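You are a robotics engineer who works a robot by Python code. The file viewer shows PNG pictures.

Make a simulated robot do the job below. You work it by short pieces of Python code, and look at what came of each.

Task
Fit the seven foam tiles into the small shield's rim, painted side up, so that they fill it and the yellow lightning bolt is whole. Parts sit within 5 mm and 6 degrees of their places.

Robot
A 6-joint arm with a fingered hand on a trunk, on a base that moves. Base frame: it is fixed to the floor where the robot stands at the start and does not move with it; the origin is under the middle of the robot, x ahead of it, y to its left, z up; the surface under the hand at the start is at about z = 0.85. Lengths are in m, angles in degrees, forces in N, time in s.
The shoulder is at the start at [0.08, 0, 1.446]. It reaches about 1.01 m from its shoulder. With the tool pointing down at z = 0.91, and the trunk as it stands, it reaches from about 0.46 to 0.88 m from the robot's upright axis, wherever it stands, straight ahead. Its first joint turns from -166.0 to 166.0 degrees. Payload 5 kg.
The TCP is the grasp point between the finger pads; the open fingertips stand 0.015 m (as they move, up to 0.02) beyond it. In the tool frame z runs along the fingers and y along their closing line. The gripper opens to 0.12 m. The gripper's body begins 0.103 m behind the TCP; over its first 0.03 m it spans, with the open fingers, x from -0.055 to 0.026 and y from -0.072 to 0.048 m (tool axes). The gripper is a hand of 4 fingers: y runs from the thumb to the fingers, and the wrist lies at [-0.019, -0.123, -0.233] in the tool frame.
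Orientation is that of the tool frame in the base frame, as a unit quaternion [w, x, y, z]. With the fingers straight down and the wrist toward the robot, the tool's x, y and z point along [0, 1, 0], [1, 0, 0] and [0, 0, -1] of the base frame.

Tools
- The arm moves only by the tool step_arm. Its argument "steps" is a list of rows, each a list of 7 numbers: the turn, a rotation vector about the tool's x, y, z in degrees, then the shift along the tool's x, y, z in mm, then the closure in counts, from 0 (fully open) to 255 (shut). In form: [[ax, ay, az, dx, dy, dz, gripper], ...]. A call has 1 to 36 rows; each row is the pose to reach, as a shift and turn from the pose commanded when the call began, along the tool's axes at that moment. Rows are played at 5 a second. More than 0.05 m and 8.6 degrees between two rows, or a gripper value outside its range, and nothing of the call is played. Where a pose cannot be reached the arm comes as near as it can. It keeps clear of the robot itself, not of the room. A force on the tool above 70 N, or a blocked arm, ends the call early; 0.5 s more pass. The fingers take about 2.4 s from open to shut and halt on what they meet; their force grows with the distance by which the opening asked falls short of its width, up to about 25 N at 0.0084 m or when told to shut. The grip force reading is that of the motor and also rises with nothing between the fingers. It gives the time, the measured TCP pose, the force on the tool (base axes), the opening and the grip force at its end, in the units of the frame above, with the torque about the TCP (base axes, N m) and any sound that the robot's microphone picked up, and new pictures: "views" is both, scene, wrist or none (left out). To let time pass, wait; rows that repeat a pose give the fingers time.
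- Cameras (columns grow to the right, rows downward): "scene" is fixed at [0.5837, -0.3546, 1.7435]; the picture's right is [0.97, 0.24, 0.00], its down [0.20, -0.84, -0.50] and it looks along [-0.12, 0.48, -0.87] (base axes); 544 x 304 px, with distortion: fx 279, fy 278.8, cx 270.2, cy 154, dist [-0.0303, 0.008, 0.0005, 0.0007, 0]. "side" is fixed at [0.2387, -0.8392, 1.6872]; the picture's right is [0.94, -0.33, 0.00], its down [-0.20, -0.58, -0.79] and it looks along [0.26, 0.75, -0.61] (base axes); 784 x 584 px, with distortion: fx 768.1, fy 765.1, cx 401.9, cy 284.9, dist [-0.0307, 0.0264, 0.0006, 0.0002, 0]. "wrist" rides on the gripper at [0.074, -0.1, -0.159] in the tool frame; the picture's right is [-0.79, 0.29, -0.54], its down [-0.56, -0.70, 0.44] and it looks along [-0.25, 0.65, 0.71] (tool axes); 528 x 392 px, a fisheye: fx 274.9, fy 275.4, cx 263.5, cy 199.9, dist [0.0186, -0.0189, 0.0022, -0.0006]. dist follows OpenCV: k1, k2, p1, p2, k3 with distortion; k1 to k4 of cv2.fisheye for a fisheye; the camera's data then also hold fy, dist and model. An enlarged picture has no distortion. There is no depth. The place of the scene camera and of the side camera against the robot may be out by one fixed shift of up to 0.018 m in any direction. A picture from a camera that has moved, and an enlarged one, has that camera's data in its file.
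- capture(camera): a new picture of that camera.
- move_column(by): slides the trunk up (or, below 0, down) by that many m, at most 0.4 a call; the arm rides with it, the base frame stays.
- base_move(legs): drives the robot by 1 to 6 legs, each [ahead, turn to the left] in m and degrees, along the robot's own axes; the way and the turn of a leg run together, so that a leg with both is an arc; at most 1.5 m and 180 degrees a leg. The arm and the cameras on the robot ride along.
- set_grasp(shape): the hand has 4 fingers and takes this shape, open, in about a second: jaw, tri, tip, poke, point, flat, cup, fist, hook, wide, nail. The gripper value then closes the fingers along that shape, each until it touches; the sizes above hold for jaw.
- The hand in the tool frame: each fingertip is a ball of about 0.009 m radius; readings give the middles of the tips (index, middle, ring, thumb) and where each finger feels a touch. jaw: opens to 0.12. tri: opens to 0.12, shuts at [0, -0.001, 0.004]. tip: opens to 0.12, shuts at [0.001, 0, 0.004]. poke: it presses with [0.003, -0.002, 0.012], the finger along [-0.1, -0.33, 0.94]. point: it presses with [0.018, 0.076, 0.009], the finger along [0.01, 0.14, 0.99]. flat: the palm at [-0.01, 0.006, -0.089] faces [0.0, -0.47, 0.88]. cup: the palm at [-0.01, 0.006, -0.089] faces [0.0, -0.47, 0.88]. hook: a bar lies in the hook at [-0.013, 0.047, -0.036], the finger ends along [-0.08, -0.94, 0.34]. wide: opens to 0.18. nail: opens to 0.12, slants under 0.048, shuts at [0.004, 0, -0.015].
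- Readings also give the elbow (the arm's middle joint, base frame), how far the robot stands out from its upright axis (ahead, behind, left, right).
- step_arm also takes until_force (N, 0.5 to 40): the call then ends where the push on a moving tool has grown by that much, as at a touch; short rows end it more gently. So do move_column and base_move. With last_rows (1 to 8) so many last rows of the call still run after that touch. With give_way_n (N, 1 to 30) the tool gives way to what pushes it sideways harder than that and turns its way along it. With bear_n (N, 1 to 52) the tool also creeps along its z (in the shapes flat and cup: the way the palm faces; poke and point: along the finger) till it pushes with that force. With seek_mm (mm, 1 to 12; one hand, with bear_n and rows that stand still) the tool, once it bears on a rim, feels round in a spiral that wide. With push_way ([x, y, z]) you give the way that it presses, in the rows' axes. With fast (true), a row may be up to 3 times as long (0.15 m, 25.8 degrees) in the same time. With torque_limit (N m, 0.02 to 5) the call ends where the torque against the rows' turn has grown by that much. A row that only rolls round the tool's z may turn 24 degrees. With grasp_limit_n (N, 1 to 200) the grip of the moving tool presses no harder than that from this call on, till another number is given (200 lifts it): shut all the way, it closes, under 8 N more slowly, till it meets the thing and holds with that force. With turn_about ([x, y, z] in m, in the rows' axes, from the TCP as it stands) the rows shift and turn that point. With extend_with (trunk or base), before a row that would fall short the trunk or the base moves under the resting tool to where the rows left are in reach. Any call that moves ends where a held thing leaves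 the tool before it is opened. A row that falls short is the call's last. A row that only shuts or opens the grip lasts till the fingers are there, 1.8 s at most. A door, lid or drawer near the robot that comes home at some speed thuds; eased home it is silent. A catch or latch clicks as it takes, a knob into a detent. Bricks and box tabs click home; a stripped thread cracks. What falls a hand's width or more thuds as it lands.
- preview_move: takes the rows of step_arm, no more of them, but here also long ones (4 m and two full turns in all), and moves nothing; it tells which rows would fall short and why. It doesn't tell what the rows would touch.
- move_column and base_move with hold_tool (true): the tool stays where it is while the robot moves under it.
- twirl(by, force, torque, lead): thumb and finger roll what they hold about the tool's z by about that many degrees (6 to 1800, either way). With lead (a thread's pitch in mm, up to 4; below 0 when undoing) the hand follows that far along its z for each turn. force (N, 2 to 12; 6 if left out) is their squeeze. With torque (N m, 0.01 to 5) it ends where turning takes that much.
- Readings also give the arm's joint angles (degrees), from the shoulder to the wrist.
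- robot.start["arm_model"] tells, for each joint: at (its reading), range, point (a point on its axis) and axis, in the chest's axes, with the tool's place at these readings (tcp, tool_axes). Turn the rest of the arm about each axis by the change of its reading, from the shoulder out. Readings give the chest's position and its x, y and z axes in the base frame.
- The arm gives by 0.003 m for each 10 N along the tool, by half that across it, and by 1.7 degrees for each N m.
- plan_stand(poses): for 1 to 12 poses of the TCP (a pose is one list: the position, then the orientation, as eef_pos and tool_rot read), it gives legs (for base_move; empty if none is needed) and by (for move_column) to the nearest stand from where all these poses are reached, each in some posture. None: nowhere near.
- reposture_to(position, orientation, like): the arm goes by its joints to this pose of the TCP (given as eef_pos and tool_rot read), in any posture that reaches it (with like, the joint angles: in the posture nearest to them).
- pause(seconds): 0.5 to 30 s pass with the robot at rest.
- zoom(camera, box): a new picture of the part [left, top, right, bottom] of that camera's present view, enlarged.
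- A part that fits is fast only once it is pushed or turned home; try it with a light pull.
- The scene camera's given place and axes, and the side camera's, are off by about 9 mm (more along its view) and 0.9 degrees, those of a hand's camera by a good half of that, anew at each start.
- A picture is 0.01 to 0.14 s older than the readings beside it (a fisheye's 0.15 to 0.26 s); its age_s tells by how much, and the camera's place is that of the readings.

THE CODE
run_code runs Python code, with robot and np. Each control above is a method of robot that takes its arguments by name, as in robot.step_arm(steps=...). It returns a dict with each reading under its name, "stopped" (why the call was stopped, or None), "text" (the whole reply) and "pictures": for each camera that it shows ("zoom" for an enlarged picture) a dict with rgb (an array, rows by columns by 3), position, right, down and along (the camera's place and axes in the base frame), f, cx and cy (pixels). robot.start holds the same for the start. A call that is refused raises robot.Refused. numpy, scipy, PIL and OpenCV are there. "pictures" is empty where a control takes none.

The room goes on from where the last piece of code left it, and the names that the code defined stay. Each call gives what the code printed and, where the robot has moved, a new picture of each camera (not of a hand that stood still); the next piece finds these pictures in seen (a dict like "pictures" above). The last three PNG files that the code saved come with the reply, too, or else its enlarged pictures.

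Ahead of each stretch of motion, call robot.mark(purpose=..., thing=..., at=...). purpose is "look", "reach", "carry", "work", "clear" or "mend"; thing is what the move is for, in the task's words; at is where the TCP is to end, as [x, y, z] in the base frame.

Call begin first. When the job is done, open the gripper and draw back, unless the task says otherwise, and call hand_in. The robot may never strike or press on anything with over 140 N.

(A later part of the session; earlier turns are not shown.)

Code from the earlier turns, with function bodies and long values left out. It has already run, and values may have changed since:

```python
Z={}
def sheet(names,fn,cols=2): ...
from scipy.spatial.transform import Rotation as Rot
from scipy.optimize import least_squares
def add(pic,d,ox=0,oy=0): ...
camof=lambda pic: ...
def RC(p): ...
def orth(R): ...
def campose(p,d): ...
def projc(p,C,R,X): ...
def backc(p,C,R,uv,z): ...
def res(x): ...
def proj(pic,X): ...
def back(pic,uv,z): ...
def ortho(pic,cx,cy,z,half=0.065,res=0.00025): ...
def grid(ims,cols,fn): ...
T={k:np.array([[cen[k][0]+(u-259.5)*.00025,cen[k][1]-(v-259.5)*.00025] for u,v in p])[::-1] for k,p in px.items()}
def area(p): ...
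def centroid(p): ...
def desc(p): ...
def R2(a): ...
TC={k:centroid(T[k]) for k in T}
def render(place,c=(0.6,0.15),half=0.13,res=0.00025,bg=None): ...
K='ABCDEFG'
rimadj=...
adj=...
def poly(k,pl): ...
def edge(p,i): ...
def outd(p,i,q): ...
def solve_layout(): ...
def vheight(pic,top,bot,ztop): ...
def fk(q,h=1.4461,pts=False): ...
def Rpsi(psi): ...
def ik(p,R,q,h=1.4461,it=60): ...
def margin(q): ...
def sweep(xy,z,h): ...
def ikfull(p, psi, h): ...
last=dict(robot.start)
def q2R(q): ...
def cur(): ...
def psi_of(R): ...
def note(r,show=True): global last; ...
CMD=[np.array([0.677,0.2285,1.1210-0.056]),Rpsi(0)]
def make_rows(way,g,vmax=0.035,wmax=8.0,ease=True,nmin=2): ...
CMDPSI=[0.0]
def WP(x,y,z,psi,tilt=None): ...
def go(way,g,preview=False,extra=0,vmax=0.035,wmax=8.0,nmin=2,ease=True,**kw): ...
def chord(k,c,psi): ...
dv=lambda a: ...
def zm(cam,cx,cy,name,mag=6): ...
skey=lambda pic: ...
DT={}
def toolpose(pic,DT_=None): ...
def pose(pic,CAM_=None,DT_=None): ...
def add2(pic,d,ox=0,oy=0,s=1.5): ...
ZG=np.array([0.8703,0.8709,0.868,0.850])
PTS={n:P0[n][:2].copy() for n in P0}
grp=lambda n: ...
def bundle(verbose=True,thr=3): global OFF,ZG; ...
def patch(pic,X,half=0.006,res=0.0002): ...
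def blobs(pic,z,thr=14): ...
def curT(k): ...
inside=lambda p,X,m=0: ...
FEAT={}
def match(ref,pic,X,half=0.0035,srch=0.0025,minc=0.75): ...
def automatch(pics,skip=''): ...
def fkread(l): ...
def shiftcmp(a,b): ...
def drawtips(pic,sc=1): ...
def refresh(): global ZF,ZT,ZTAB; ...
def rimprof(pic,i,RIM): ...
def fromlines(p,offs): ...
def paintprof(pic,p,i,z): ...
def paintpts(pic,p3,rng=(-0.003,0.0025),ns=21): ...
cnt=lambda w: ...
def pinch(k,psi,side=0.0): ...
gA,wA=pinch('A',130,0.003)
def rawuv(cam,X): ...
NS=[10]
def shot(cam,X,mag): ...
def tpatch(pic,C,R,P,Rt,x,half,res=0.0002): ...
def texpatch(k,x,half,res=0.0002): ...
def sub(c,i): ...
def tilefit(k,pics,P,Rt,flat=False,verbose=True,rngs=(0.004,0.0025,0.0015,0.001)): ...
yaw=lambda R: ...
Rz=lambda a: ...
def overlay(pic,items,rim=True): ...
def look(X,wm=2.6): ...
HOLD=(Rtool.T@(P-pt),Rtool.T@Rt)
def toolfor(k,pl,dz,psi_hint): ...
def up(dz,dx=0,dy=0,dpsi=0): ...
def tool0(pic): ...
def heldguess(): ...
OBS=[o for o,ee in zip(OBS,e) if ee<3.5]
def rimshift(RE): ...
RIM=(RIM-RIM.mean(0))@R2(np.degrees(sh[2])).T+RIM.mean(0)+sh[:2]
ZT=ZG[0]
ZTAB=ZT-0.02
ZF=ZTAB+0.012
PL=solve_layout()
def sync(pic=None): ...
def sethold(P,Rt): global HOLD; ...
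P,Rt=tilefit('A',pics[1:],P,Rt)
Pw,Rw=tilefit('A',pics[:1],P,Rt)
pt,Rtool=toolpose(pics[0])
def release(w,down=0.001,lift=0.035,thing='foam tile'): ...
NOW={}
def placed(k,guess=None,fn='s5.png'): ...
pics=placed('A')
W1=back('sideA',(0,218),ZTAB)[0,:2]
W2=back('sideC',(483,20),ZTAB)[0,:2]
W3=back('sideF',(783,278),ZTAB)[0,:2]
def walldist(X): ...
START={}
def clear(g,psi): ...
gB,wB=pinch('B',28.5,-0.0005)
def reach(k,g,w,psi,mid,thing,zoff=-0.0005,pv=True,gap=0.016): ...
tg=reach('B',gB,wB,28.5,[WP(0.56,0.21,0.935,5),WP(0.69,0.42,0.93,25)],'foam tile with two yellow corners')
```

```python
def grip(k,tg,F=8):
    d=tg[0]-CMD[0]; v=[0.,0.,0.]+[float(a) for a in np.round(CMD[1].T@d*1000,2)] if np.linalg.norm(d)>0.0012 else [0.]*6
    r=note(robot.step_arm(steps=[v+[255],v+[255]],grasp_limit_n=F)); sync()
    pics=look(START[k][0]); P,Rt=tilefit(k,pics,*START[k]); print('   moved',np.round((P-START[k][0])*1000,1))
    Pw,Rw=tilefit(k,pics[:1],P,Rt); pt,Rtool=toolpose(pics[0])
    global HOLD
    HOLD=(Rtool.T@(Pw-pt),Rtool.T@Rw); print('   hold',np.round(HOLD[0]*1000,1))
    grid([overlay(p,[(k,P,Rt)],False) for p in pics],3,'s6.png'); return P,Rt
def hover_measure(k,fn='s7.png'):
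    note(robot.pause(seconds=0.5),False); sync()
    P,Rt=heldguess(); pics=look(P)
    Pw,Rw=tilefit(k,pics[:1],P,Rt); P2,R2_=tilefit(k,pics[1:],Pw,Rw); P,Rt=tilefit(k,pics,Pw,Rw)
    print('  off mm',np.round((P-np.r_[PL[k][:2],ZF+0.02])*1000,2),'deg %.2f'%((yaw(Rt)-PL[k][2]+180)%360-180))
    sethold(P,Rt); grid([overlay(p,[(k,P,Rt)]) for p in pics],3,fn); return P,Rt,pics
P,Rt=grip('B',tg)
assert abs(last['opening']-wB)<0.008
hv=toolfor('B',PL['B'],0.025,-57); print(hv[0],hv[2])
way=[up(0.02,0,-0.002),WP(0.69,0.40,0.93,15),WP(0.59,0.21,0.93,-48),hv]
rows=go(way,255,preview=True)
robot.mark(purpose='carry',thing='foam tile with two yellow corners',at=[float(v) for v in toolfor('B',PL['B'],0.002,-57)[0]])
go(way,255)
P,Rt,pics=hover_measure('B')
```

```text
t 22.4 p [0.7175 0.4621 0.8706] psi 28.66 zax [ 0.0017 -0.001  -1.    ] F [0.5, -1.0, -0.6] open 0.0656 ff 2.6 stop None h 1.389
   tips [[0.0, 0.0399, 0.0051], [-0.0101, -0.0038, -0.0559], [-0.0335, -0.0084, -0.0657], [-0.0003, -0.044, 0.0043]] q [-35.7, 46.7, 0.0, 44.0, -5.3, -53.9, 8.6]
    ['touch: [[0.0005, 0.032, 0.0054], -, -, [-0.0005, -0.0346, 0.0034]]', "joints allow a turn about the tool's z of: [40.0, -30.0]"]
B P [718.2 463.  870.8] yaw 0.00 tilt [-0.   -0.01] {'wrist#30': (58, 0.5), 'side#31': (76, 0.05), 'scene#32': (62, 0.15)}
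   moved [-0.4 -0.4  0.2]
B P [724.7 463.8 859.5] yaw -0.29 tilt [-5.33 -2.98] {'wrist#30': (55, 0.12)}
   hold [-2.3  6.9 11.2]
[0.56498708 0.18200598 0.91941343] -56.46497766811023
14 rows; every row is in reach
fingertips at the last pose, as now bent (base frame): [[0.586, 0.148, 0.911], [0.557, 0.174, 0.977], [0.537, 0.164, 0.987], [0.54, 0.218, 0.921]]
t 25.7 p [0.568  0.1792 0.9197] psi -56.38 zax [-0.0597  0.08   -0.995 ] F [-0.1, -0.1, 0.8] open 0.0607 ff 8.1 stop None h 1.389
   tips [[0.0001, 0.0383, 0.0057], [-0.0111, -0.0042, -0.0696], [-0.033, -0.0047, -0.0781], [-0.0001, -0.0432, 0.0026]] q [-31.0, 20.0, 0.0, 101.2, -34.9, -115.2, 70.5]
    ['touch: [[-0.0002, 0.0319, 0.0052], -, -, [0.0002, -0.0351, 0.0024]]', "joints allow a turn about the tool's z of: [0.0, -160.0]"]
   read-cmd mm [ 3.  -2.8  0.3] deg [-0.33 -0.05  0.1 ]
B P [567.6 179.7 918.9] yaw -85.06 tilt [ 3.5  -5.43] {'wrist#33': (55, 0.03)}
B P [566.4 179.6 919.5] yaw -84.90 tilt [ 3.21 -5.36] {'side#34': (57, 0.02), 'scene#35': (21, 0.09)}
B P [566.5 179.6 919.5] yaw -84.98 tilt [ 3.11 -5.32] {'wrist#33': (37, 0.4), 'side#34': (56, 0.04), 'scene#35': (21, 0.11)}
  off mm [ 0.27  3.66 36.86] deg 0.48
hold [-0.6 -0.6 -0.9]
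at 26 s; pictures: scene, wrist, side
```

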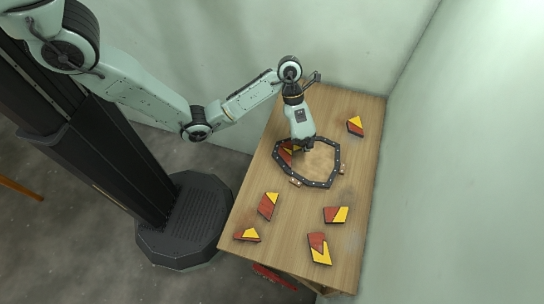

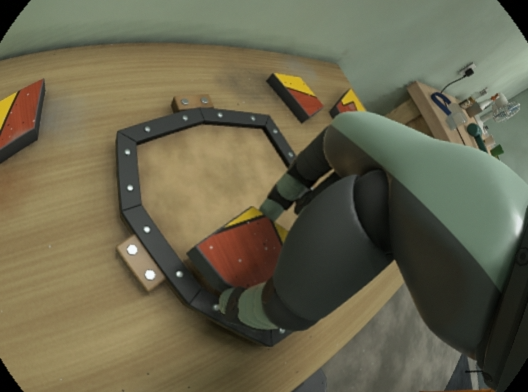

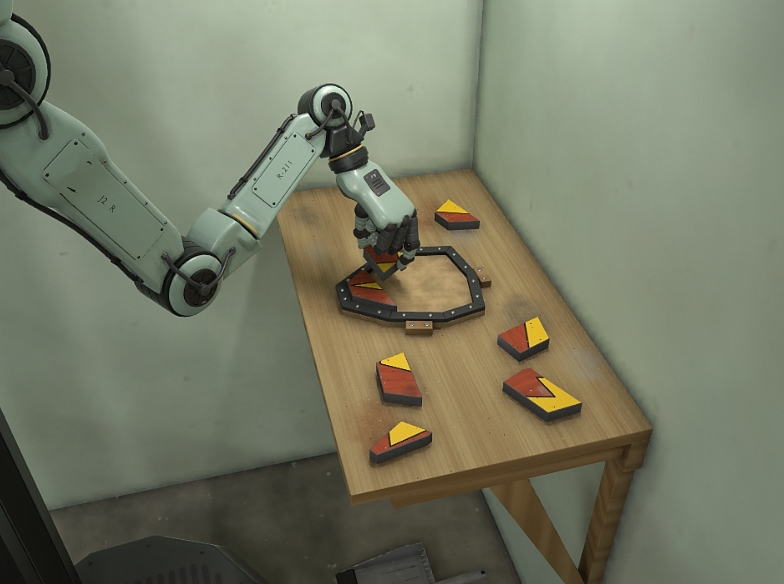

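```python
def nowpl(k): return np.r_[NOW[k][0][:2],PL[k][2]+((yaw(NOW[k][1])-PL[k][2]+180)%360-180)]
def gaps(pl,only=None):
    Pp={k:poly(k,pl[k]) for k in pl}; out={}
    for k,i,j in rimadj:
        if k in Pp and (only is None or k==only): out['%s%d-rim'%(k,i)]=np.array([-outd(RIM,j,q) for q in edge(Pp[k],i)])
    for k,i,m,j in adj:
        if k in Pp and m in Pp and (only is None or only in (k,m)): out[k+'-'+m]=np.array([outd(Pp[m],j,q) for q in edge(Pp[k],i)])
    return out
def showg(g): print('   gaps',{n:np.round(v*1000,1).tolist() for n,v in g.items()})
def plan(drop='CG',show=True):
    free=[k for k in K if k not in NOW]
    def mk(x): 
        pl={k:nowpl(k) for k in NOW}; pl.update({k:x[3*i:3*i+3] for i,k in enumerate(free)}); return pl
    def f(x):
        r=[]
        for n,v in gaps(mk(x)).items():
            dr=any(c in n.replace('rim','') for c in drop if c in free)
            tgt=(2.2 if dr else 0.8) if 'rim' in n else (2.6 if dr else 1.3)
            r+=list((v*1000-tgt)*(0.3 if n.startswith('A2') else 1))
        return np.array(r)
    s=least_squares(f,np.concatenate([PL[k] for k in free]),x_scale=[.001,.001,1]*len(free)); pl=mk(s.x)
    if show: showg(gaps(pl)); print({k:np.round((pl[k]-PL[k])*[1000,1000,1],1).tolist() for k in K})
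    return pl
TG=plan()
ent=TG['B']+[0.0012,-0.0008,0]; showg(gaps({'A':nowpl('A'),'B':ent},'B'))
hv=toolfor('B',ent,0.0225,-57)
robot.mark(purpose='carry',thing='foam tile with two yellow corners',at=[float(v) for v in toolfor('B',TG['B'],0.003,-57)[0]])
go([hv],255,vmax=0.008,wmax=3)
P,Rt=heldguess(); pics=look(P); P,Rt=tilefit('B',pics[1:],P,Rt)
showg(gaps({'A':nowpl('A'),'B':np.r_[P[:2],yaw(Rt)]},'B'))
grid([overlay(p,[('B',P,Rt)]) for p in pics],3,'s8.png')
```

```text
gaps {'A0-rim': [0.8, 2.7], 'A1-rim': [1.1, 1.6], 'A2-rim': [1.3, 1.7], 'A4-rim': [1.8, 2.2], 'B0-rim': [0.9, 0.8], 'B4-rim': [0.6, 0.7], 'C1-rim': [1.9, 2.1], 'F0-rim': [0.2, 0.4], 'G0-rim': [1.8, 1.9], 'G4-rim': [2.2, 2.0], 'D0-rim': [0.8, 1.1], 'D1-rim': [1.1, 1.4], 'E0-rim': [1.1, 1.6], 'E1-rim': [0.2, 0.8], 'E2-rim': [0.4, 0.9], 'B-A': [2.2, 1.6], 'C-A': [2.2, 2.0], 'B-C': [2.5, 2.3], 'F-B': [2.0, 2.0], 'G-C': [1.8, 2.0], 'F-G': [2.0, 2.2], 'F-D': [1.6, 1.9], 'E-G': [1.9, 2.2], 'E-D': [1.7, 1.7]}
{'A': [0.6, -0.7, 0.7], 'B': [0.1, 0.5, 0.2], 'C': [1.0, 0.5, 0.2], 'D': [0.2, -0.1, 0.3], 'E': [0.8, 0.3, 0.5], 'F': [0.1, 0.9, 0.4], 'G': [0.8, 0.7, 0.2]}
   gaps {'B0-rim': [2.2, 2.1], 'B4-rim': [1.6, 1.7], 'B-A': [3.3, 2.6]}
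t 27.3 p [0.5655 0.1753 0.9067] psi -56.90 zax [-0.0092 -0.0111 -0.9999] F [-0.5, 0.0, -0.2] open 0.0607 ff 7.9 stop None h 1.389
   tips [[0.0001, 0.0383, 0.0057], [-0.0111, -0.0042, -0.0696], [-0.033, -0.0047, -0.0781], [-0.0001, -0.0432, 0.0026]] q [-33.8, 18.9, 0.0, 98.6, -40.9, -112.6, 72.5]
    ['touch: [[-0.0001, 0.0322, 0.0051], -, -, [-0.0007, -0.0344, 0.0027]]', "joints allow a turn about the tool's z of: [0.0, -160.0]"]
   read-cmd mm [-2.8 -0.2  2.5] deg [-0.11  0.21 -0.21]
B P [565.9 176.7 907.2] yaw -85.44 tilt [0.4  0.02] {'side#37': (62, 0.02), 'scene#38': (23, 0.08)}
   gaps {'B0-rim': [0.6, 0.4], 'B4-rim': [0.4, 0.4], 'B-A': [1.9, 1.1]}
at 27 s; pictures: scene, wrist, side
```

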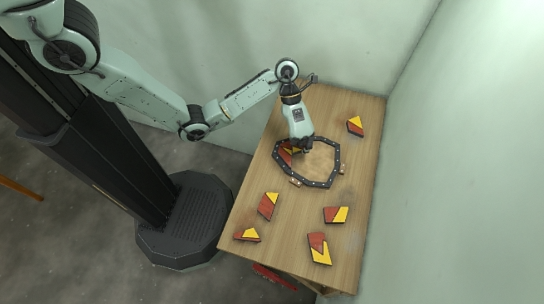

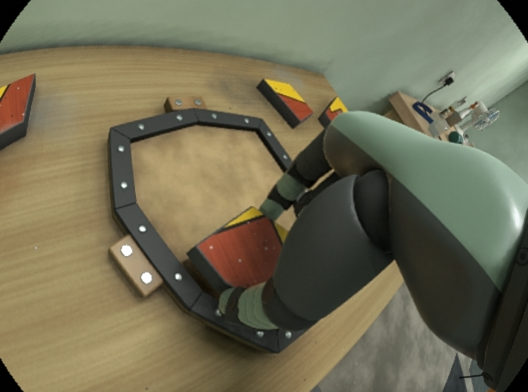

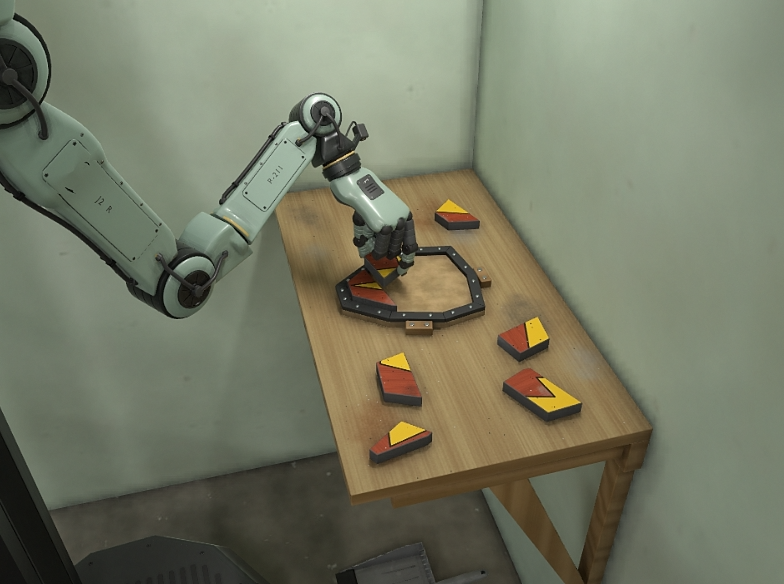

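```python
def meas(k,fn='s8.png',wrist=False):
    sync(); P,Rt=heldguess(); pics=look(P); P,Rt=tilefit(k,pics if wrist else pics[1:],P,Rt)
    pl={m:nowpl(m) for m in NOW}; pl[k]=np.r_[P[:2],yaw(Rt)]; showg(gaps(pl,k)); print('   bottom over floor %.1f'%((P[2]-0.02-ZF)*1000))
    sethold(P,Rt); grid([overlay(p,[(k,P,Rt)]) for p in pics],3,fn); return P,Rt,pics
sync(); sethold(P,Rt)
go([toolfor('B',ent,0.020,-57),toolfor('B',ent,0.011,-57)],255,vmax=0.005)
P,Rt,pics=meas('B')
```

```text
hold [ 0.4 -0.7 -0.8]
t 28.8 p [0.5681 0.1755 0.8926] psi -57.01 zax [-0.0035 -0.0094 -1.    ] F [-0.2, -0.1, 0.5] open 0.0607 ff 8.0 stop None h 1.389
   tips [[0.0001, 0.0383, 0.0057], [-0.0111, -0.0042, -0.0696], [-0.033, -0.0047, -0.0781], [-0.0001, -0.0432, 0.0026]] q [-33.8, 18.0, 0.0, 97.1, -40.4, -110.4, 74.5]
    ['touch: [[0.0001, 0.0321, 0.0047], -, -, [0.0004, -0.0347, 0.0026]]', "joints allow a turn about the tool's z of: [10.0, -170.0]"]
   read-cmd mm [ 0.5  0.6 -0.2] deg [ 0.06  0.06 -0.25]
B P [567.1 176.9 891.9] yaw -85.39 tilt [-0.   -0.11] {'side#40': (59, 0.02), 'scene#41': (23, 0.09)}
   gaps {'B0-rim': [1.0, 0.8], 'B4-rim': [0.4, 0.4], 'B-A': [3.2, 2.4]}
   bottom over floor 9.3
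hold [ 0.  -1.3 -0.2]
at 29 s; pictures: scene, wrist, side
```

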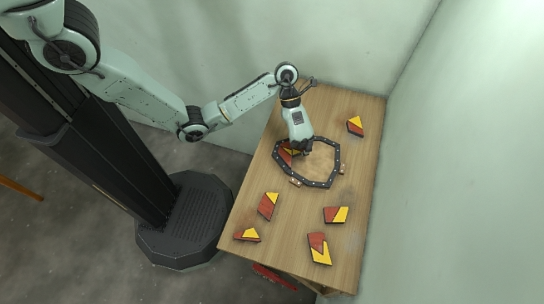

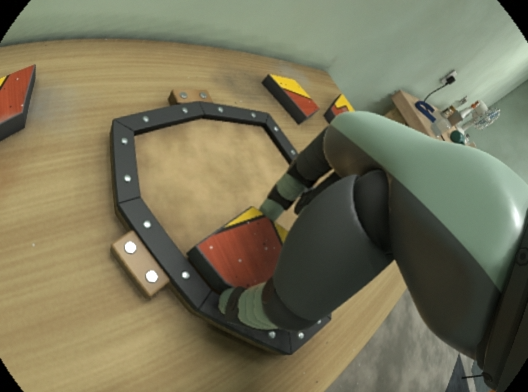

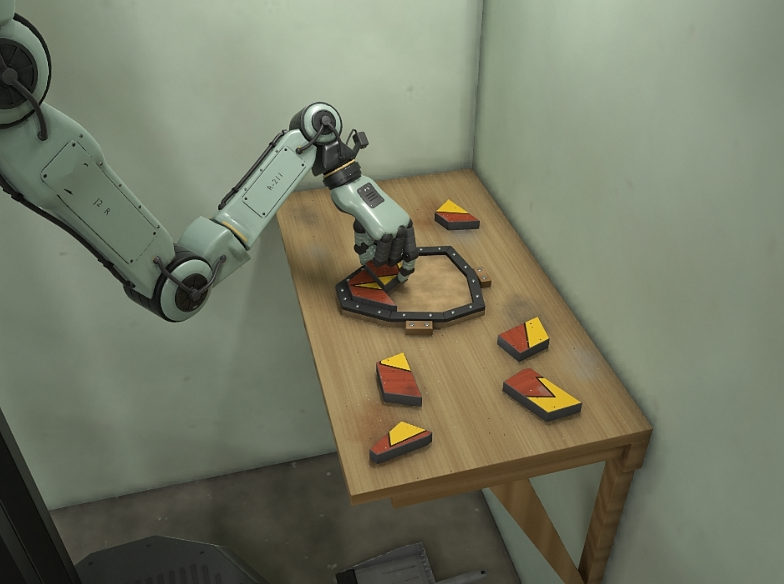

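```python
def resect(verbose=True):
    names_=[]
    for c,m in [((70,120),3),((190,90),3),((70,240),3),((180,200),3),((110,335),3),((240,340),3.5),((320,90),3.5),((380,350),3.5)]:
        NS[0]+=1; n='wrist#%d'%NS[0]; zm('wrist',*c,n,m); names_.append(n)
    k=skey(names_[0]); DT[k]=np.zeros(6); moved=set(NOW)|set(HELD)
    for srch in (0.004,0.002):
        M=[]
        for n,ref in FEAT.items():
            if n[0] in moved or not any(o[0]==n for o in OBS): continue
            X=np.r_[PTS[n],ZG[grp(n)]]; Xr=back(ref,[o for o in OBS if o[0]==n and o[1]==ref][0][2:4],X[2])[0] if any(o[0]==n and o[1]==ref for o in OBS) else X
            for pic in names_:
                Y=match(ref,pic,Xr,srch=srch,minc=0.8)
                if Y is not None: M.append((pic,proj(pic,Y)[0],X)); break
        RM=[]
        for i in range(9):
            for pic in names_:
                far,o=rimprof(pic,i,RIM)
                if len(o)>=6:
                    a,b=edge(RIM,i); t=(b-a)/np.linalg.norm(b-a); nn=np.array([t[1],-t[0]]); z=ZF if far else ZT-0.0004
                    if np.std(o[:,1]-np.polyval(np.polyfit(o[:,0],o[:,1],1),o[:,0]))<0.00012:
                        for s,d in o[::3]: RM.append((pic,proj(pic,np.r_[a+(b-a)*s+nn*d,z])[0],a,nn,z))
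        def f(d):
            C,R=pose(names_[0],None,{k:d})
            r=[(projc(Z[p],C,R,X)[0]-uv)/Z[p]['f']*1000 for p,uv,X in M]
            r+=[[(backc(Z[p],C,R,uv,z)[0,:2]-a)@nn*3000] for p,uv,a,nn,z in RM]
            return np.concatenate(r+[d[:3]/0.002,d[3:]/0.006])
        s=least_squares(f,DT[k],loss='cauchy',f_scale=1.0,x_scale=[1e-3]*3+[4e-3]*3); DT[k]=s.x
    if verbose: print('   resect',len(M),len(RM),np.round(s.x*np.array([1000]*3+[57.3]*3),2),'med %.2f'%np.median(np.abs(s.fun)))
    return names_[0]
HELD=['B']
note(robot.pause(seconds=0.5)); n=resect(); sync(n); print(CMD[0],fkread(last)[0])
pics=look(P); tilefit('B',pics[1:],P,Rt); tilefit('B',pics[:1],P,Rt); P,Rt=tilefit('B',pics,P,Rt)
showg(gaps({'A':nowpl('A'),'B':np.r_[P[:2],yaw(Rt)]},'B')); sethold(P,Rt)
grid([overlay(p,[('B',P,Rt)]) for p in pics],3,'s9.png')
```

```text
t 29.3 p [0.5681 0.1755 0.8926] psi -56.90 zax [ 0.0004 -0.0082 -1.    ] F [0.4, -0.8, 0.6] open 0.0607 ff 7.6 stop None h 1.389
   tips [[0.0001, 0.0383, 0.0057], [-0.0111, -0.0042, -0.0696], [-0.033, -0.0047, -0.0781], [-0.0001, -0.0432, 0.0026]] q [-33.8, 18.0, 0.0, 97.1, -40.4, -110.4, 74.5]
    ['mean force: [0.29, -0.33, 0.23]', 'touch: [[0.0003, 0.0317, 0.0045], -, -, [0.0003, -0.0347, 0.0031]]']
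   resect 22 24 [-0.97  0.81 -0.36 -0.01  0.11  0.02] med 0.28
[0.56686759 0.17661895 0.89131742] [0.5675652  0.17612599 0.89074649]
B P [567.1 176.5 891.8] yaw -85.43 tilt [ 0.03 -0.05] {'side#51': (59, 0.02), 'scene#52': (24, 0.08)}
B P [567.2 176.8 891.6] yaw -85.63 tilt [ 0.18 -0.08] {'wrist#50': (55, 0.03)}
B P [567.2 176.8 891.5] yaw -85.54 tilt [ 0.02 -0.07] {'wrist#50': (55, 0.04), 'side#51': (59, 0.02), 'scene#52': (23, 0.09)}
   gaps {'B0-rim': [1.2, 1.0], 'B4-rim': [0.6, 0.6], 'B-A': [3.3, 2.3]}
hold [ 0.4  0.1 -0.2]
at 29 s; pictures: scene, wrist, side
```

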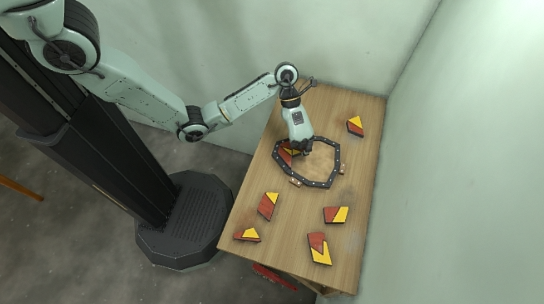

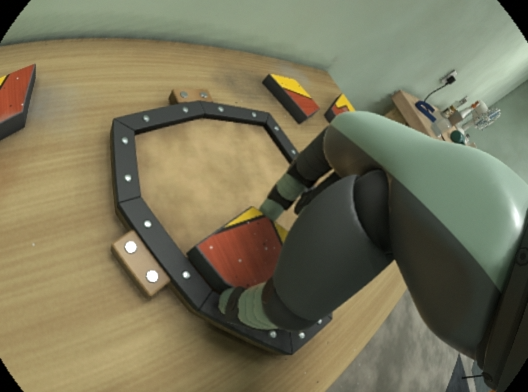

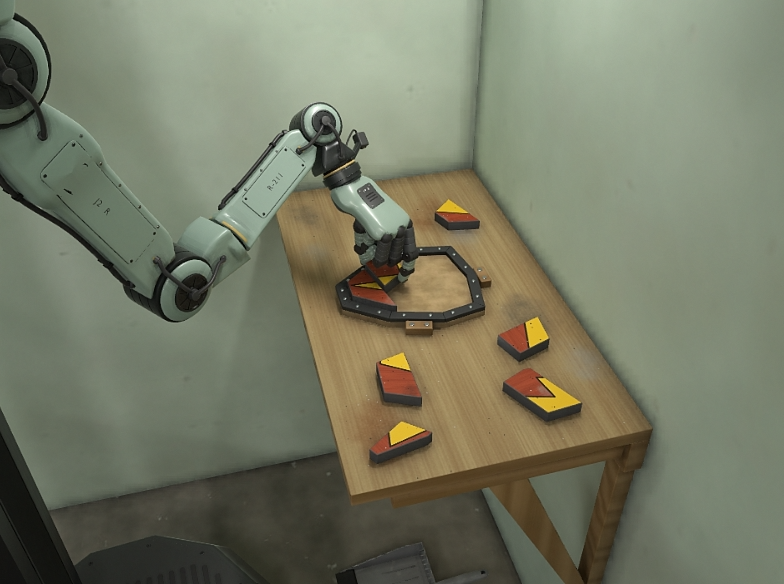

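```python
a=toolfor('B',np.r_[0.5671,0.1761,TG['B'][2]],0.006,-57); b=toolfor('B',np.r_[0.5662,0.1762,TG['B'][2]],0.0015,-57)
go([a,b],255,vmax=0.003,until_force=3)
P,Rt,pics=meas('B')
```

```text
t 31.0 p [0.5675 0.1772 0.8855] psi -56.53 zax [-0.0021 -0.0069 -1.    ] F [-0.3, 0.0, -0.1] open 0.0607 ff 8.3 stop stopped in row 5: the force on the tool changed by as much as was asked; the commanded pose now lies on the row's line, as far along as the tool got h 1.389
   tips [[0.0001, 0.0383, 0.0057], [-0.0107, -0.0031, -0.0703], [-0.033, -0.0047, -0.0781], [0.001, -0.0425, 0.0037]] q [-33.8, 17.5, 0.0, 96.7, -40.0, -109.4, 74.7]
    ['touch: [[-0.0002, 0.0319, 0.0049], -, -, [0.0012, -0.0356, 0.0048]]', "joints allow a turn about the tool's z of: [10.0, -170.0]", "stopped in row 5: the force on the tool changed by as much as was asked; the commanded pose now lies on the row's line, as far along as the tool got"]
   read-cmd mm [0. 0. 0.] deg [0. 0. 0.]
B P [566.9 176.7 885. ] yaw -85.86 tilt [-0.3  0.3] {'side#54': (63, 0.03), 'scene#55': (23, 0.08)}
   gaps {'B0-rim': [1.2, 0.8], 'B4-rim': [0.8, 0.6], 'B-A': [3.1, 1.7]}
   bottom over floor 2.4
hold [-0.4 -0.1 -0.2]
at 31 s; pictures: scene, wrist, side
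```

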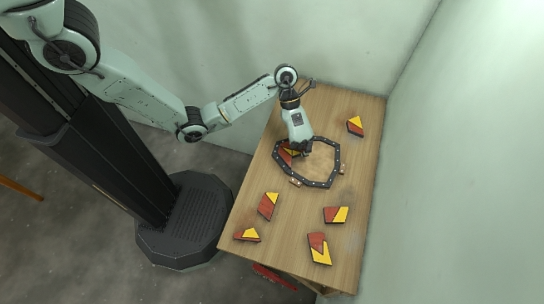

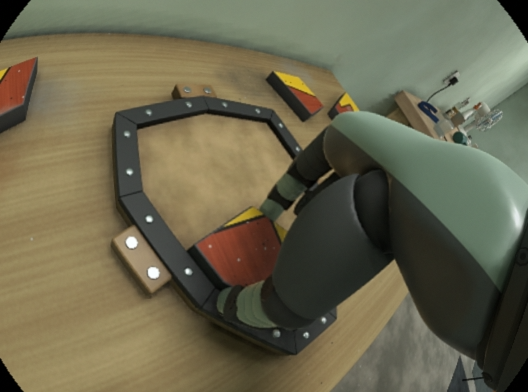

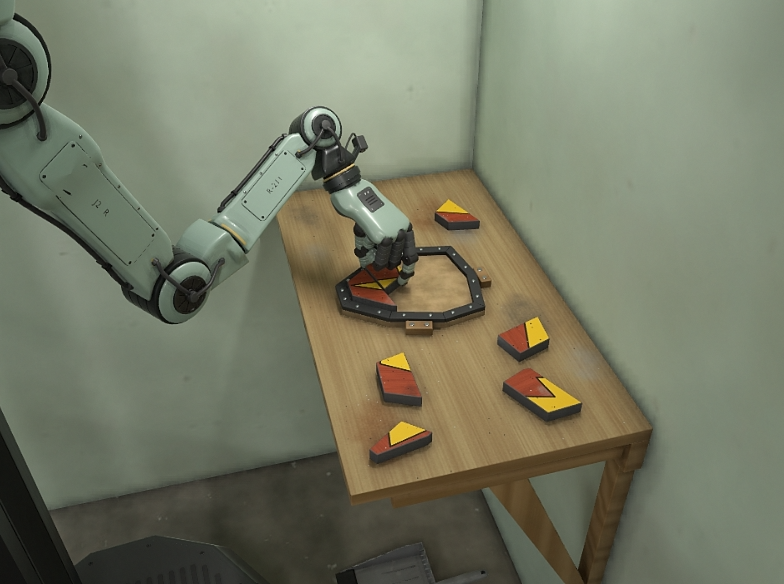

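```python
release(wB+0.010,down=0,thing='foam tile with two yellow corners')
HELD=[]; pics=placed('B',fn='s10.png'); placed('A',NOW['A'],fn='s11.png'); TG=plan()
```

```text
t 33.1 p [0.566  0.1779 0.9191] psi -56.53 zax [-0.0015 -0.0088 -1.    ] F [1.2, 0.0, -0.2] open 0.0759 ff 0.1 stop None h 1.389
   tips [[-0.0003, 0.0462, 0.0052], [-0.0112, -0.005, -0.0551], [-0.0331, -0.008, -0.0661], [0.0001, -0.047, 0.0043]] q [-34.0, 19.1, 0.0, 100.3, -41.4, -113.4, 71.2]
    ["joints allow a turn about the tool's z of: [0.0, -160.0]"]
B P [567.2 176.5 882.9] yaw -86.22 tilt [-0.01 -0.04] {'side#57': (97, 0.03), 'scene#58': (31, 0.07)}
  off mm [1.   0.52 0.28] deg -0.76
A P [524.7 141.8 882.7] yaw -129.90 tilt [-0.22 -0.07] {'side#60': (103, 0.03), 'scene#61': (89, 0.08)}
  off mm [ 0.64 -0.66  0.06] deg 0.71
   gaps {'A0-rim': [0.8, 2.7], 'A1-rim': [1.1, 1.6], 'A2-rim': [1.3, 1.7], 'A4-rim': [1.8, 2.2], 'B0-rim': [1.6, 1.1], 'B4-rim': [1.2, 0.8], 'C1-rim': [2.0, 1.8], 'F0-rim': [0.4, 0.3], 'G0-rim': [1.8, 1.8], 'G4-rim': [2.2, 2.0], 'D0-rim': [0.7, 0.7], 'D1-rim': [1.1, 1.2], 'E0-rim': [1.0, 1.5], 'E1-rim': [0.3, 0.8], 'E2-rim': [0.3, 0.8], 'B-A': [3.5, 1.7], 'C-A': [2.3, 2.0], 'B-C': [2.7, 1.9], 'F-B': [1.4, 2.0], 'G-C': [1.7, 2.0], 'F-G': [2.1, 2.2], 'F-D': [1.5, 1.5], 'E-G': [1.8, 2.3], 'E-D': [1.6, 1.7]}
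{'A': [0.6, -0.7, 0.7], 'B': [1.0, 0.5, -0.8], 'C': [1.1, 0.4, -0.1], 'D': [0.5, -0.1, 0.0], 'E': [0.8, 0.3, 0.4], 'F': [0.7, 1.0, -0.0], 'G': [0.9, 0.7, -0.0]}
at 33 s; pictures: scene, wrist, side
```

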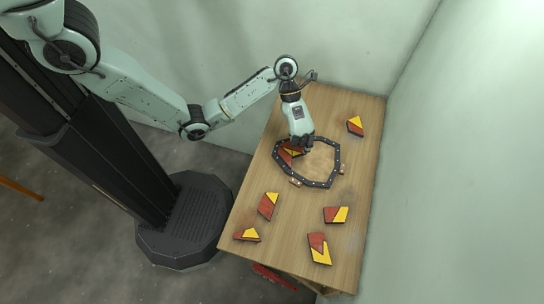

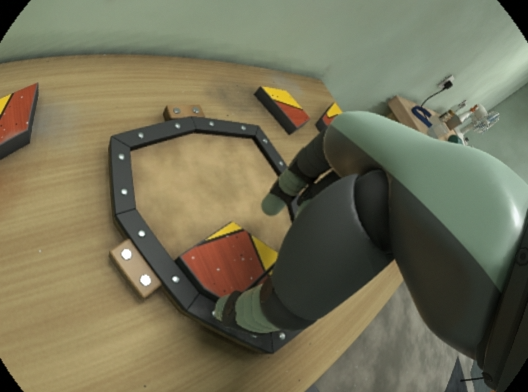

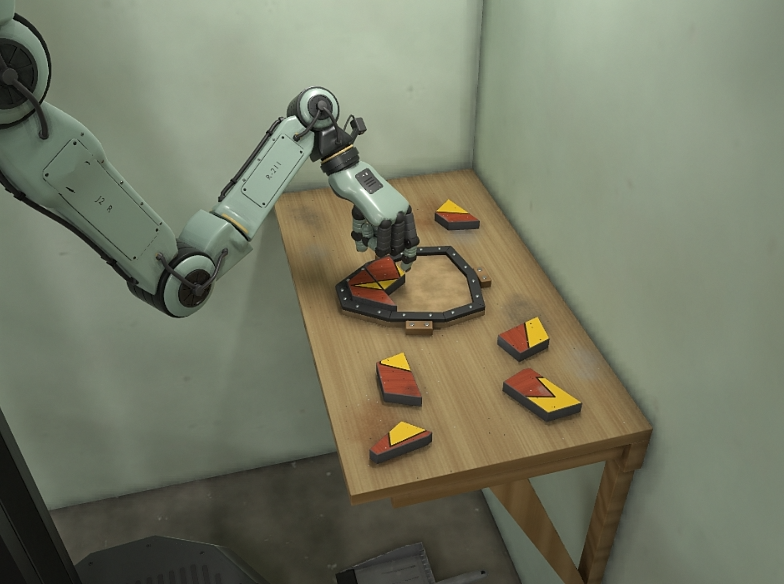

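```python
def grip(k,tg,F=8,fn='s6.png'):
    global HELD
    d=tg[0]-CMD[0]; g0=cnt(last['opening']+0.0015)
    if np.linalg.norm(d)>0.0018:
        v=[0.,0.,0.]+[float(a) for a in np.round(CMD[1].T@d*800,2)]; rows=[v+[g0],v+[255],v+[255]]
    else: rows=[[0.]*6+[255]]*2
    note(robot.step_arm(steps=rows,grasp_limit_n=F)); sync(); HELD=[k]
    pics=look(START[k][0]); P,Rt=tilefit(k,pics[1:],*START[k]); print('   moved',np.round((P-START[k][0])*1000,1))
    if np.linalg.norm(P-START[k][0])>0.004 or np.abs(Rt[:2,2]).max()>0.04: print('   CHECK the hold')
    sethold(P,Rt); grid([overlay(p,[(k,P,Rt)],False) for p in pics],3,fn); return P,Rt
gC,wC=pinch('C',16,0.0); clear(gC,16)
tg=reach('C',gC,wC,16,[WP(0.61,0.21,0.93,-40),WP(0.735,0.31,0.925,8)],'foam tile with the big yellow triangle')
P,Rt=grip('C',tg)
```

```text
C width 52.3 ['edge 0 ends 23.6 19.6 ang 0.1', 'edge 2 ends 49.9 46.7 ang 0.2']
index (0.172, 0.053) knuckle (0.162, 0.062) palm (0.148, 0.073) box (0.138, 0.048) box2 (0.222, 0.016) cam (0.159, 0.229) wrist (0.254, 0.218) 
15 every row is in reach
t 36.4 p [0.7617 0.3259 0.8728] psi 16.26 zax [ 0.002 -0.004 -1.   ] F [0.3, -0.1, 0.4] open 0.0674 ff 0.0 stop None h 1.389
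   tips [[0.0005, 0.0428, 0.0058], [-0.0106, -0.0049, -0.0547], [-0.0332, -0.0079, -0.0643], [0.0004, -0.0437, 0.0033]] q [-25.8, 39.4, 0.0, 58.2, -6.8, -61.1, 11.0]
    ["joints allow a turn about the tool's z of: [50.0, -50.0]"]
   err mm [ 2.6 -2.1  2.7] fk [ 2.  -1.8  2.7]
t 38.5 p [0.7579 0.3285 0.8722] psi 16.26 zax [ 0.002 -0.004 -1.   ] F [-0.6, -0.9, 0.6] open 0.0472 ff 8.1 stop None h 1.389
   tips [[-0.0008, 0.0317, 0.0051], [-0.0111, -0.0054, -0.0652], [-0.0329, -0.0082, -0.0735], [-0.0001, -0.0354, 0.0027]] q [-26.0, 39.0, 0.0, 58.4, -7.0, -60.9, 11.3]
    ['mean force: [-0.02, 0.13, -0.34]', 'touch: [[0.0002, 0.0258, 0.0044], -, -, [0.0003, -0.0285, 0.0047]]', "joints allow a turn about the tool's z of: [50.0, -50.0]"]
C P [760.2 328.7 870.8] yaw -0.31 tilt [0.15 0.11] {'side#63': (82, 0.04), 'scene#64': (60, 0.08)}
   moved [-1.  -0.3  0.2]
hold [-0.   2.4  0.1]
at 38 s; pictures: scene, wrist, side
```

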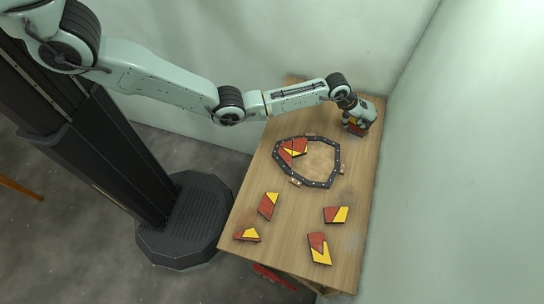

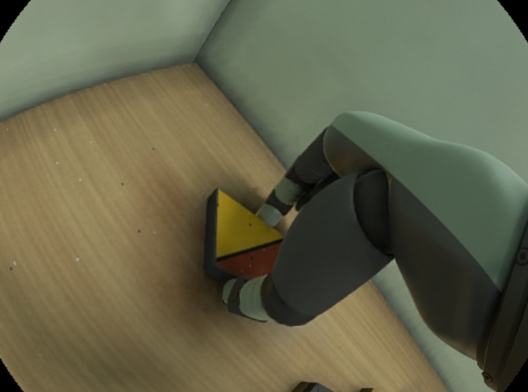

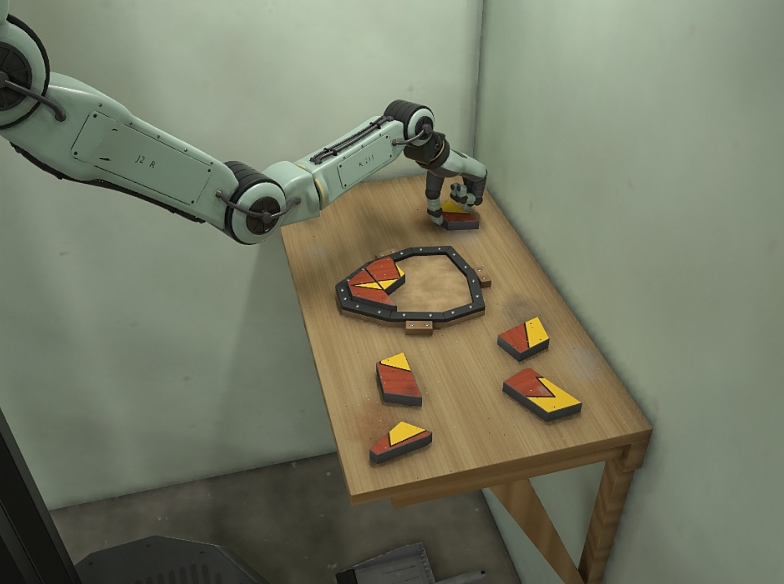

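```python
entC=TG['C']+[0.0005,0.0003,0]
hv=toolfor('C',entC,0.026,9.5)
way=[up(0.022,-0.002,-0.002),WP(0.71,0.265,0.925,14),WP(0.60,0.13,0.922,10),hv]
rows=go(way,255,preview=True)
robot.mark(purpose='carry',thing='foam tile with the big yellow triangle',at=[float(v) for v in toolfor('C',TG['C'],0.014,9.5)[0]])
go(way,255)
P,Rt,pics=meas('C')
tilefit('C',pics[:1],P,Rt)
```

```text
11 rows; every row is in reach
fingertips at the last pose, as now bent (base frame): [[0.611, 0.113, 0.903], [0.577, 0.095, 0.973], [0.578, 0.073, 0.981], [0.545, 0.101, 0.905]]
t 41.2 p [0.5808 0.1057 0.9071] psi 9.98 zax [ 0.0069  0.002  -1.    ] F [-1.1, -0.1, 0.8] open 0.0475 ff 8.1 stop None h 1.389
   tips [[-0.0008, 0.0317, 0.0051], [-0.0108, -0.0034, -0.0697], [-0.0326, -0.0047, -0.0784], [-0.0001, -0.0354, 0.0027]] q [-9.6, 5.8, 0.0, 116.8, 0.3, -85.4, -0.3]
    ['touch: [[-0.0003, 0.0267, 0.0054], -, -, [0.0002, -0.0266, 0.0032]]', "joints allow a turn about the tool's z of: [80.0, -90.0]"]
   read-cmd mm [-0.3 -1.  -1.6] deg [ 0.2  -0.12  0.08]
C P [582.3 105.6 908.2] yaw -6.20 tilt [ 0.58 -0.04] {'side#66': (79, 0.03), 'scene#67': (42, 0.08)}
   gaps {'C1-rim': [0.6, 0.8], 'C-A': [1.4, 1.3], 'B-C': [3.5, 2.3]}
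   bottom over floor 25.6
hold [-0.3  2.  -1.6]
C P [582.6 105.9 907.6] yaw -6.19 tilt [0.84 0.08] {'wrist#65': (61, 0.03)}
at 41 s; pictures: scene, wrist, side
```

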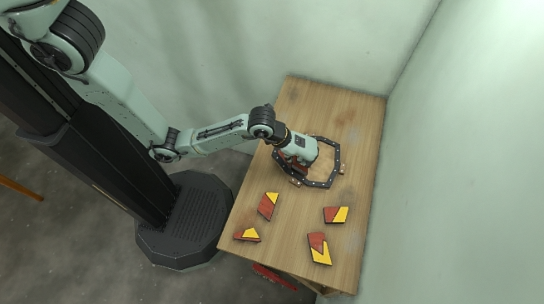

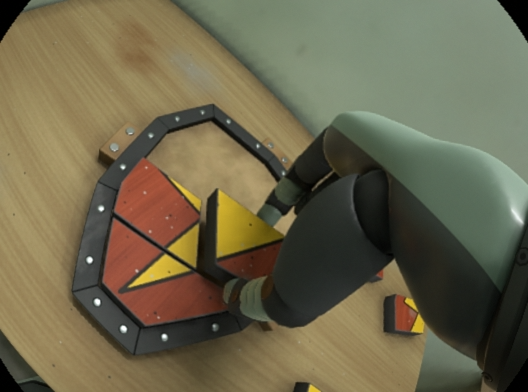

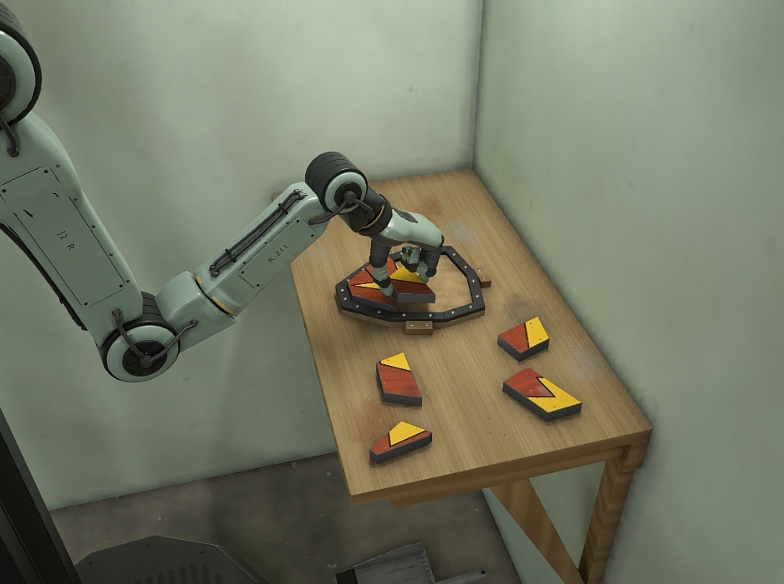

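```python
aim=TG['C']+[0.0003,0.0005,0.1]; showg(gaps({'A':nowpl('A'),'B':nowpl('B'),'C':aim},'C'))
go([toolfor('C',aim,0.0225,9.5),toolfor('C',aim,0.015,9.5)],255,vmax=0.0035,until_force=2.5)
P,Rt,pics=meas('C',fn='s12.png')
tilefit('C',pics[:1],P,Rt)
```

```text
gaps {'C1-rim': [2.5, 2.5], 'C-A': [2.7, 2.4], 'B-C': [2.5, 1.6]}
t 42.4 p [0.5805 0.1079 0.8979] psi 9.49 zax [ 0.011   0.0038 -0.9999] F [1.0, -0.5, 0.6] open 0.0475 ff 7.9 stop None h 1.389
   tips [[-0.0008, 0.0317, 0.0051], [-0.0108, -0.0034, -0.0697], [-0.0326, -0.0047, -0.0784], [-0.0001, -0.0354, 0.0027]] q [-10.2, 5.1, 0.0, 115.8, -0.5, -83.3, 0.7]
    ['touch: [[-0.0005, 0.0262, 0.0046], -, -, [0.0006, -0.0267, 0.0038]]', "joints allow a turn about the tool's z of: [80.0, -90.0]"]
   read-cmd mm [-0.7  0.7  2. ] deg [ 0.14  0.24 -0.24]
C P [583.1 108.3 898.9] yaw -6.70 tilt [ 0.89 -2.81] {'side#69': (78, 0.03), 'scene#70': (39, 0.06)}
   gaps {'C1-rim': [3.5, 3.2], 'C-A': [2.9, 2.4], 'B-C': [1.5, 0.8]}
   bottom over floor 16.3
hold [-0.   2.6 -1.6]
C P [582.9 108.1 898.5] yaw -6.78 tilt [ 0.73 -1.25] {'wrist#68': (61, 0.03)}
at 42 s; pictures: scene, wrist, side
```

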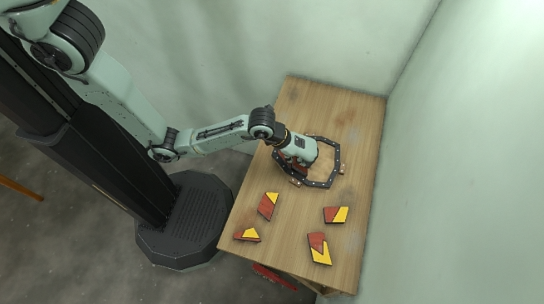

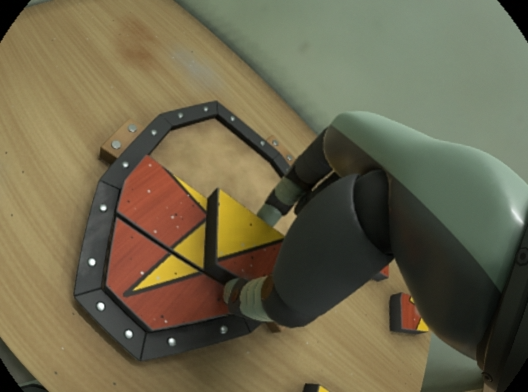

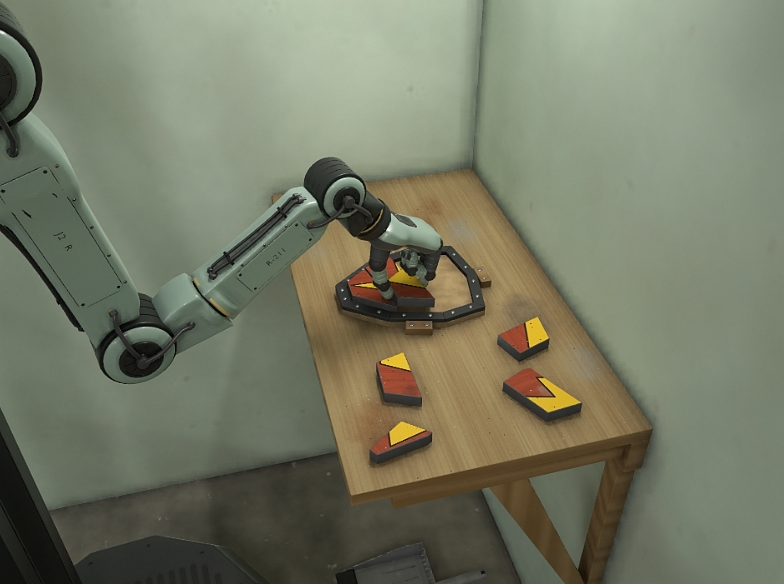

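```python
note(robot.pause(seconds=0.5)); n=resect(); sync(n)
pics=look(P); tilefit('C',pics[:1],P,Rt); tilefit('C',pics[1:],P,Rt); P,Rt=tilefit('C',pics,P,Rt); sethold(P,Rt)
pb=look(NOW['B'][0]); NOW['B']=tilefit('B',pb[:2],*NOW['B'],flat=ZF+0.02)
def bottomgaps(k,P,Rt):
    pl={m:nowpl(m) for m in NOW}; Pb=P-0.02*Rt[:,2]; pl[k]=np.r_[Pb[:2],yaw(Rt)]; print('   at the bottom face:'); showg(gaps(pl,k))
    print('   corner heights',np.round(((np.c_[T[k]-TC[k],np.zeros(len(T[k]))]@Rt.T+Pb)[:,2]-ZF)*1000,1))
bottomgaps('C',P,Rt)
c=P+Rt@np.r_[T['C'][3]-TC['C'],-0.018]
a=shot('wrist',c,6); b=shot('side',c,6)
grid([Z[a]['rgb'],Z[b]['rgb']],2,'s13.png')
```

```text
t 42.9 p [0.5806 0.108  0.898 ] psi 9.49 zax [ 0.011   0.0038 -0.9999] F [-0.9, -0.6, 1.0] open 0.0475 ff 8.3 stop None h 1.389
   tips [[-0.0008, 0.0317, 0.0051], [-0.0108, -0.0034, -0.0697], [-0.0326, -0.0047, -0.0784], [-0.0001, -0.0354, 0.0027]] q [-10.2, 5.1, 0.0, 115.8, -0.4, -83.3, 0.7]
    ['mean force: [0.13, -0.33, 0.64]', 'touch: [[-0.0002, 0.0257, 0.0059], -, -, [-0.0005, -0.0273, 0.0037]]']
   resect 35 14 [-0.05  0.58  0.49 -0.04 -0.1  -0.03] med 0.08
C P [583.  108.7 899.1] yaw -6.70 tilt [ 0.95 -2.54] {'wrist#79': (61, 0.03)}
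C P [583.2 108.6 898.9] yaw -6.63 tilt [ 0.84 -2.65] {'side#80': (78, 0.05), 'scene#81': (39, 0.07)}
C P [583.2 108.7 898.8] yaw -6.62 tilt [ 0.83 -2.61] {'wrist#79': (61, 0.06), 'side#80': (78, 0.04), 'scene#81': (39, 0.1)}
hold [-0.6  2.7 -0.9]
B P [567.2 176.9 882.6] yaw -86.13 tilt [-0. -0.] {'wrist#82': (97, 0.03), 'side#83': (35, 0.1)}
   at the bottom face:
   gaps {'C1-rim': [4.6, 4.4], 'C-A': [2.8, 2.4], 'B-C': [0.6, -0.0]}
   corner heights [17.5 15.5 13.7 18.3]
at 43 s; pictures: scene, wrist, side, s13.png
```

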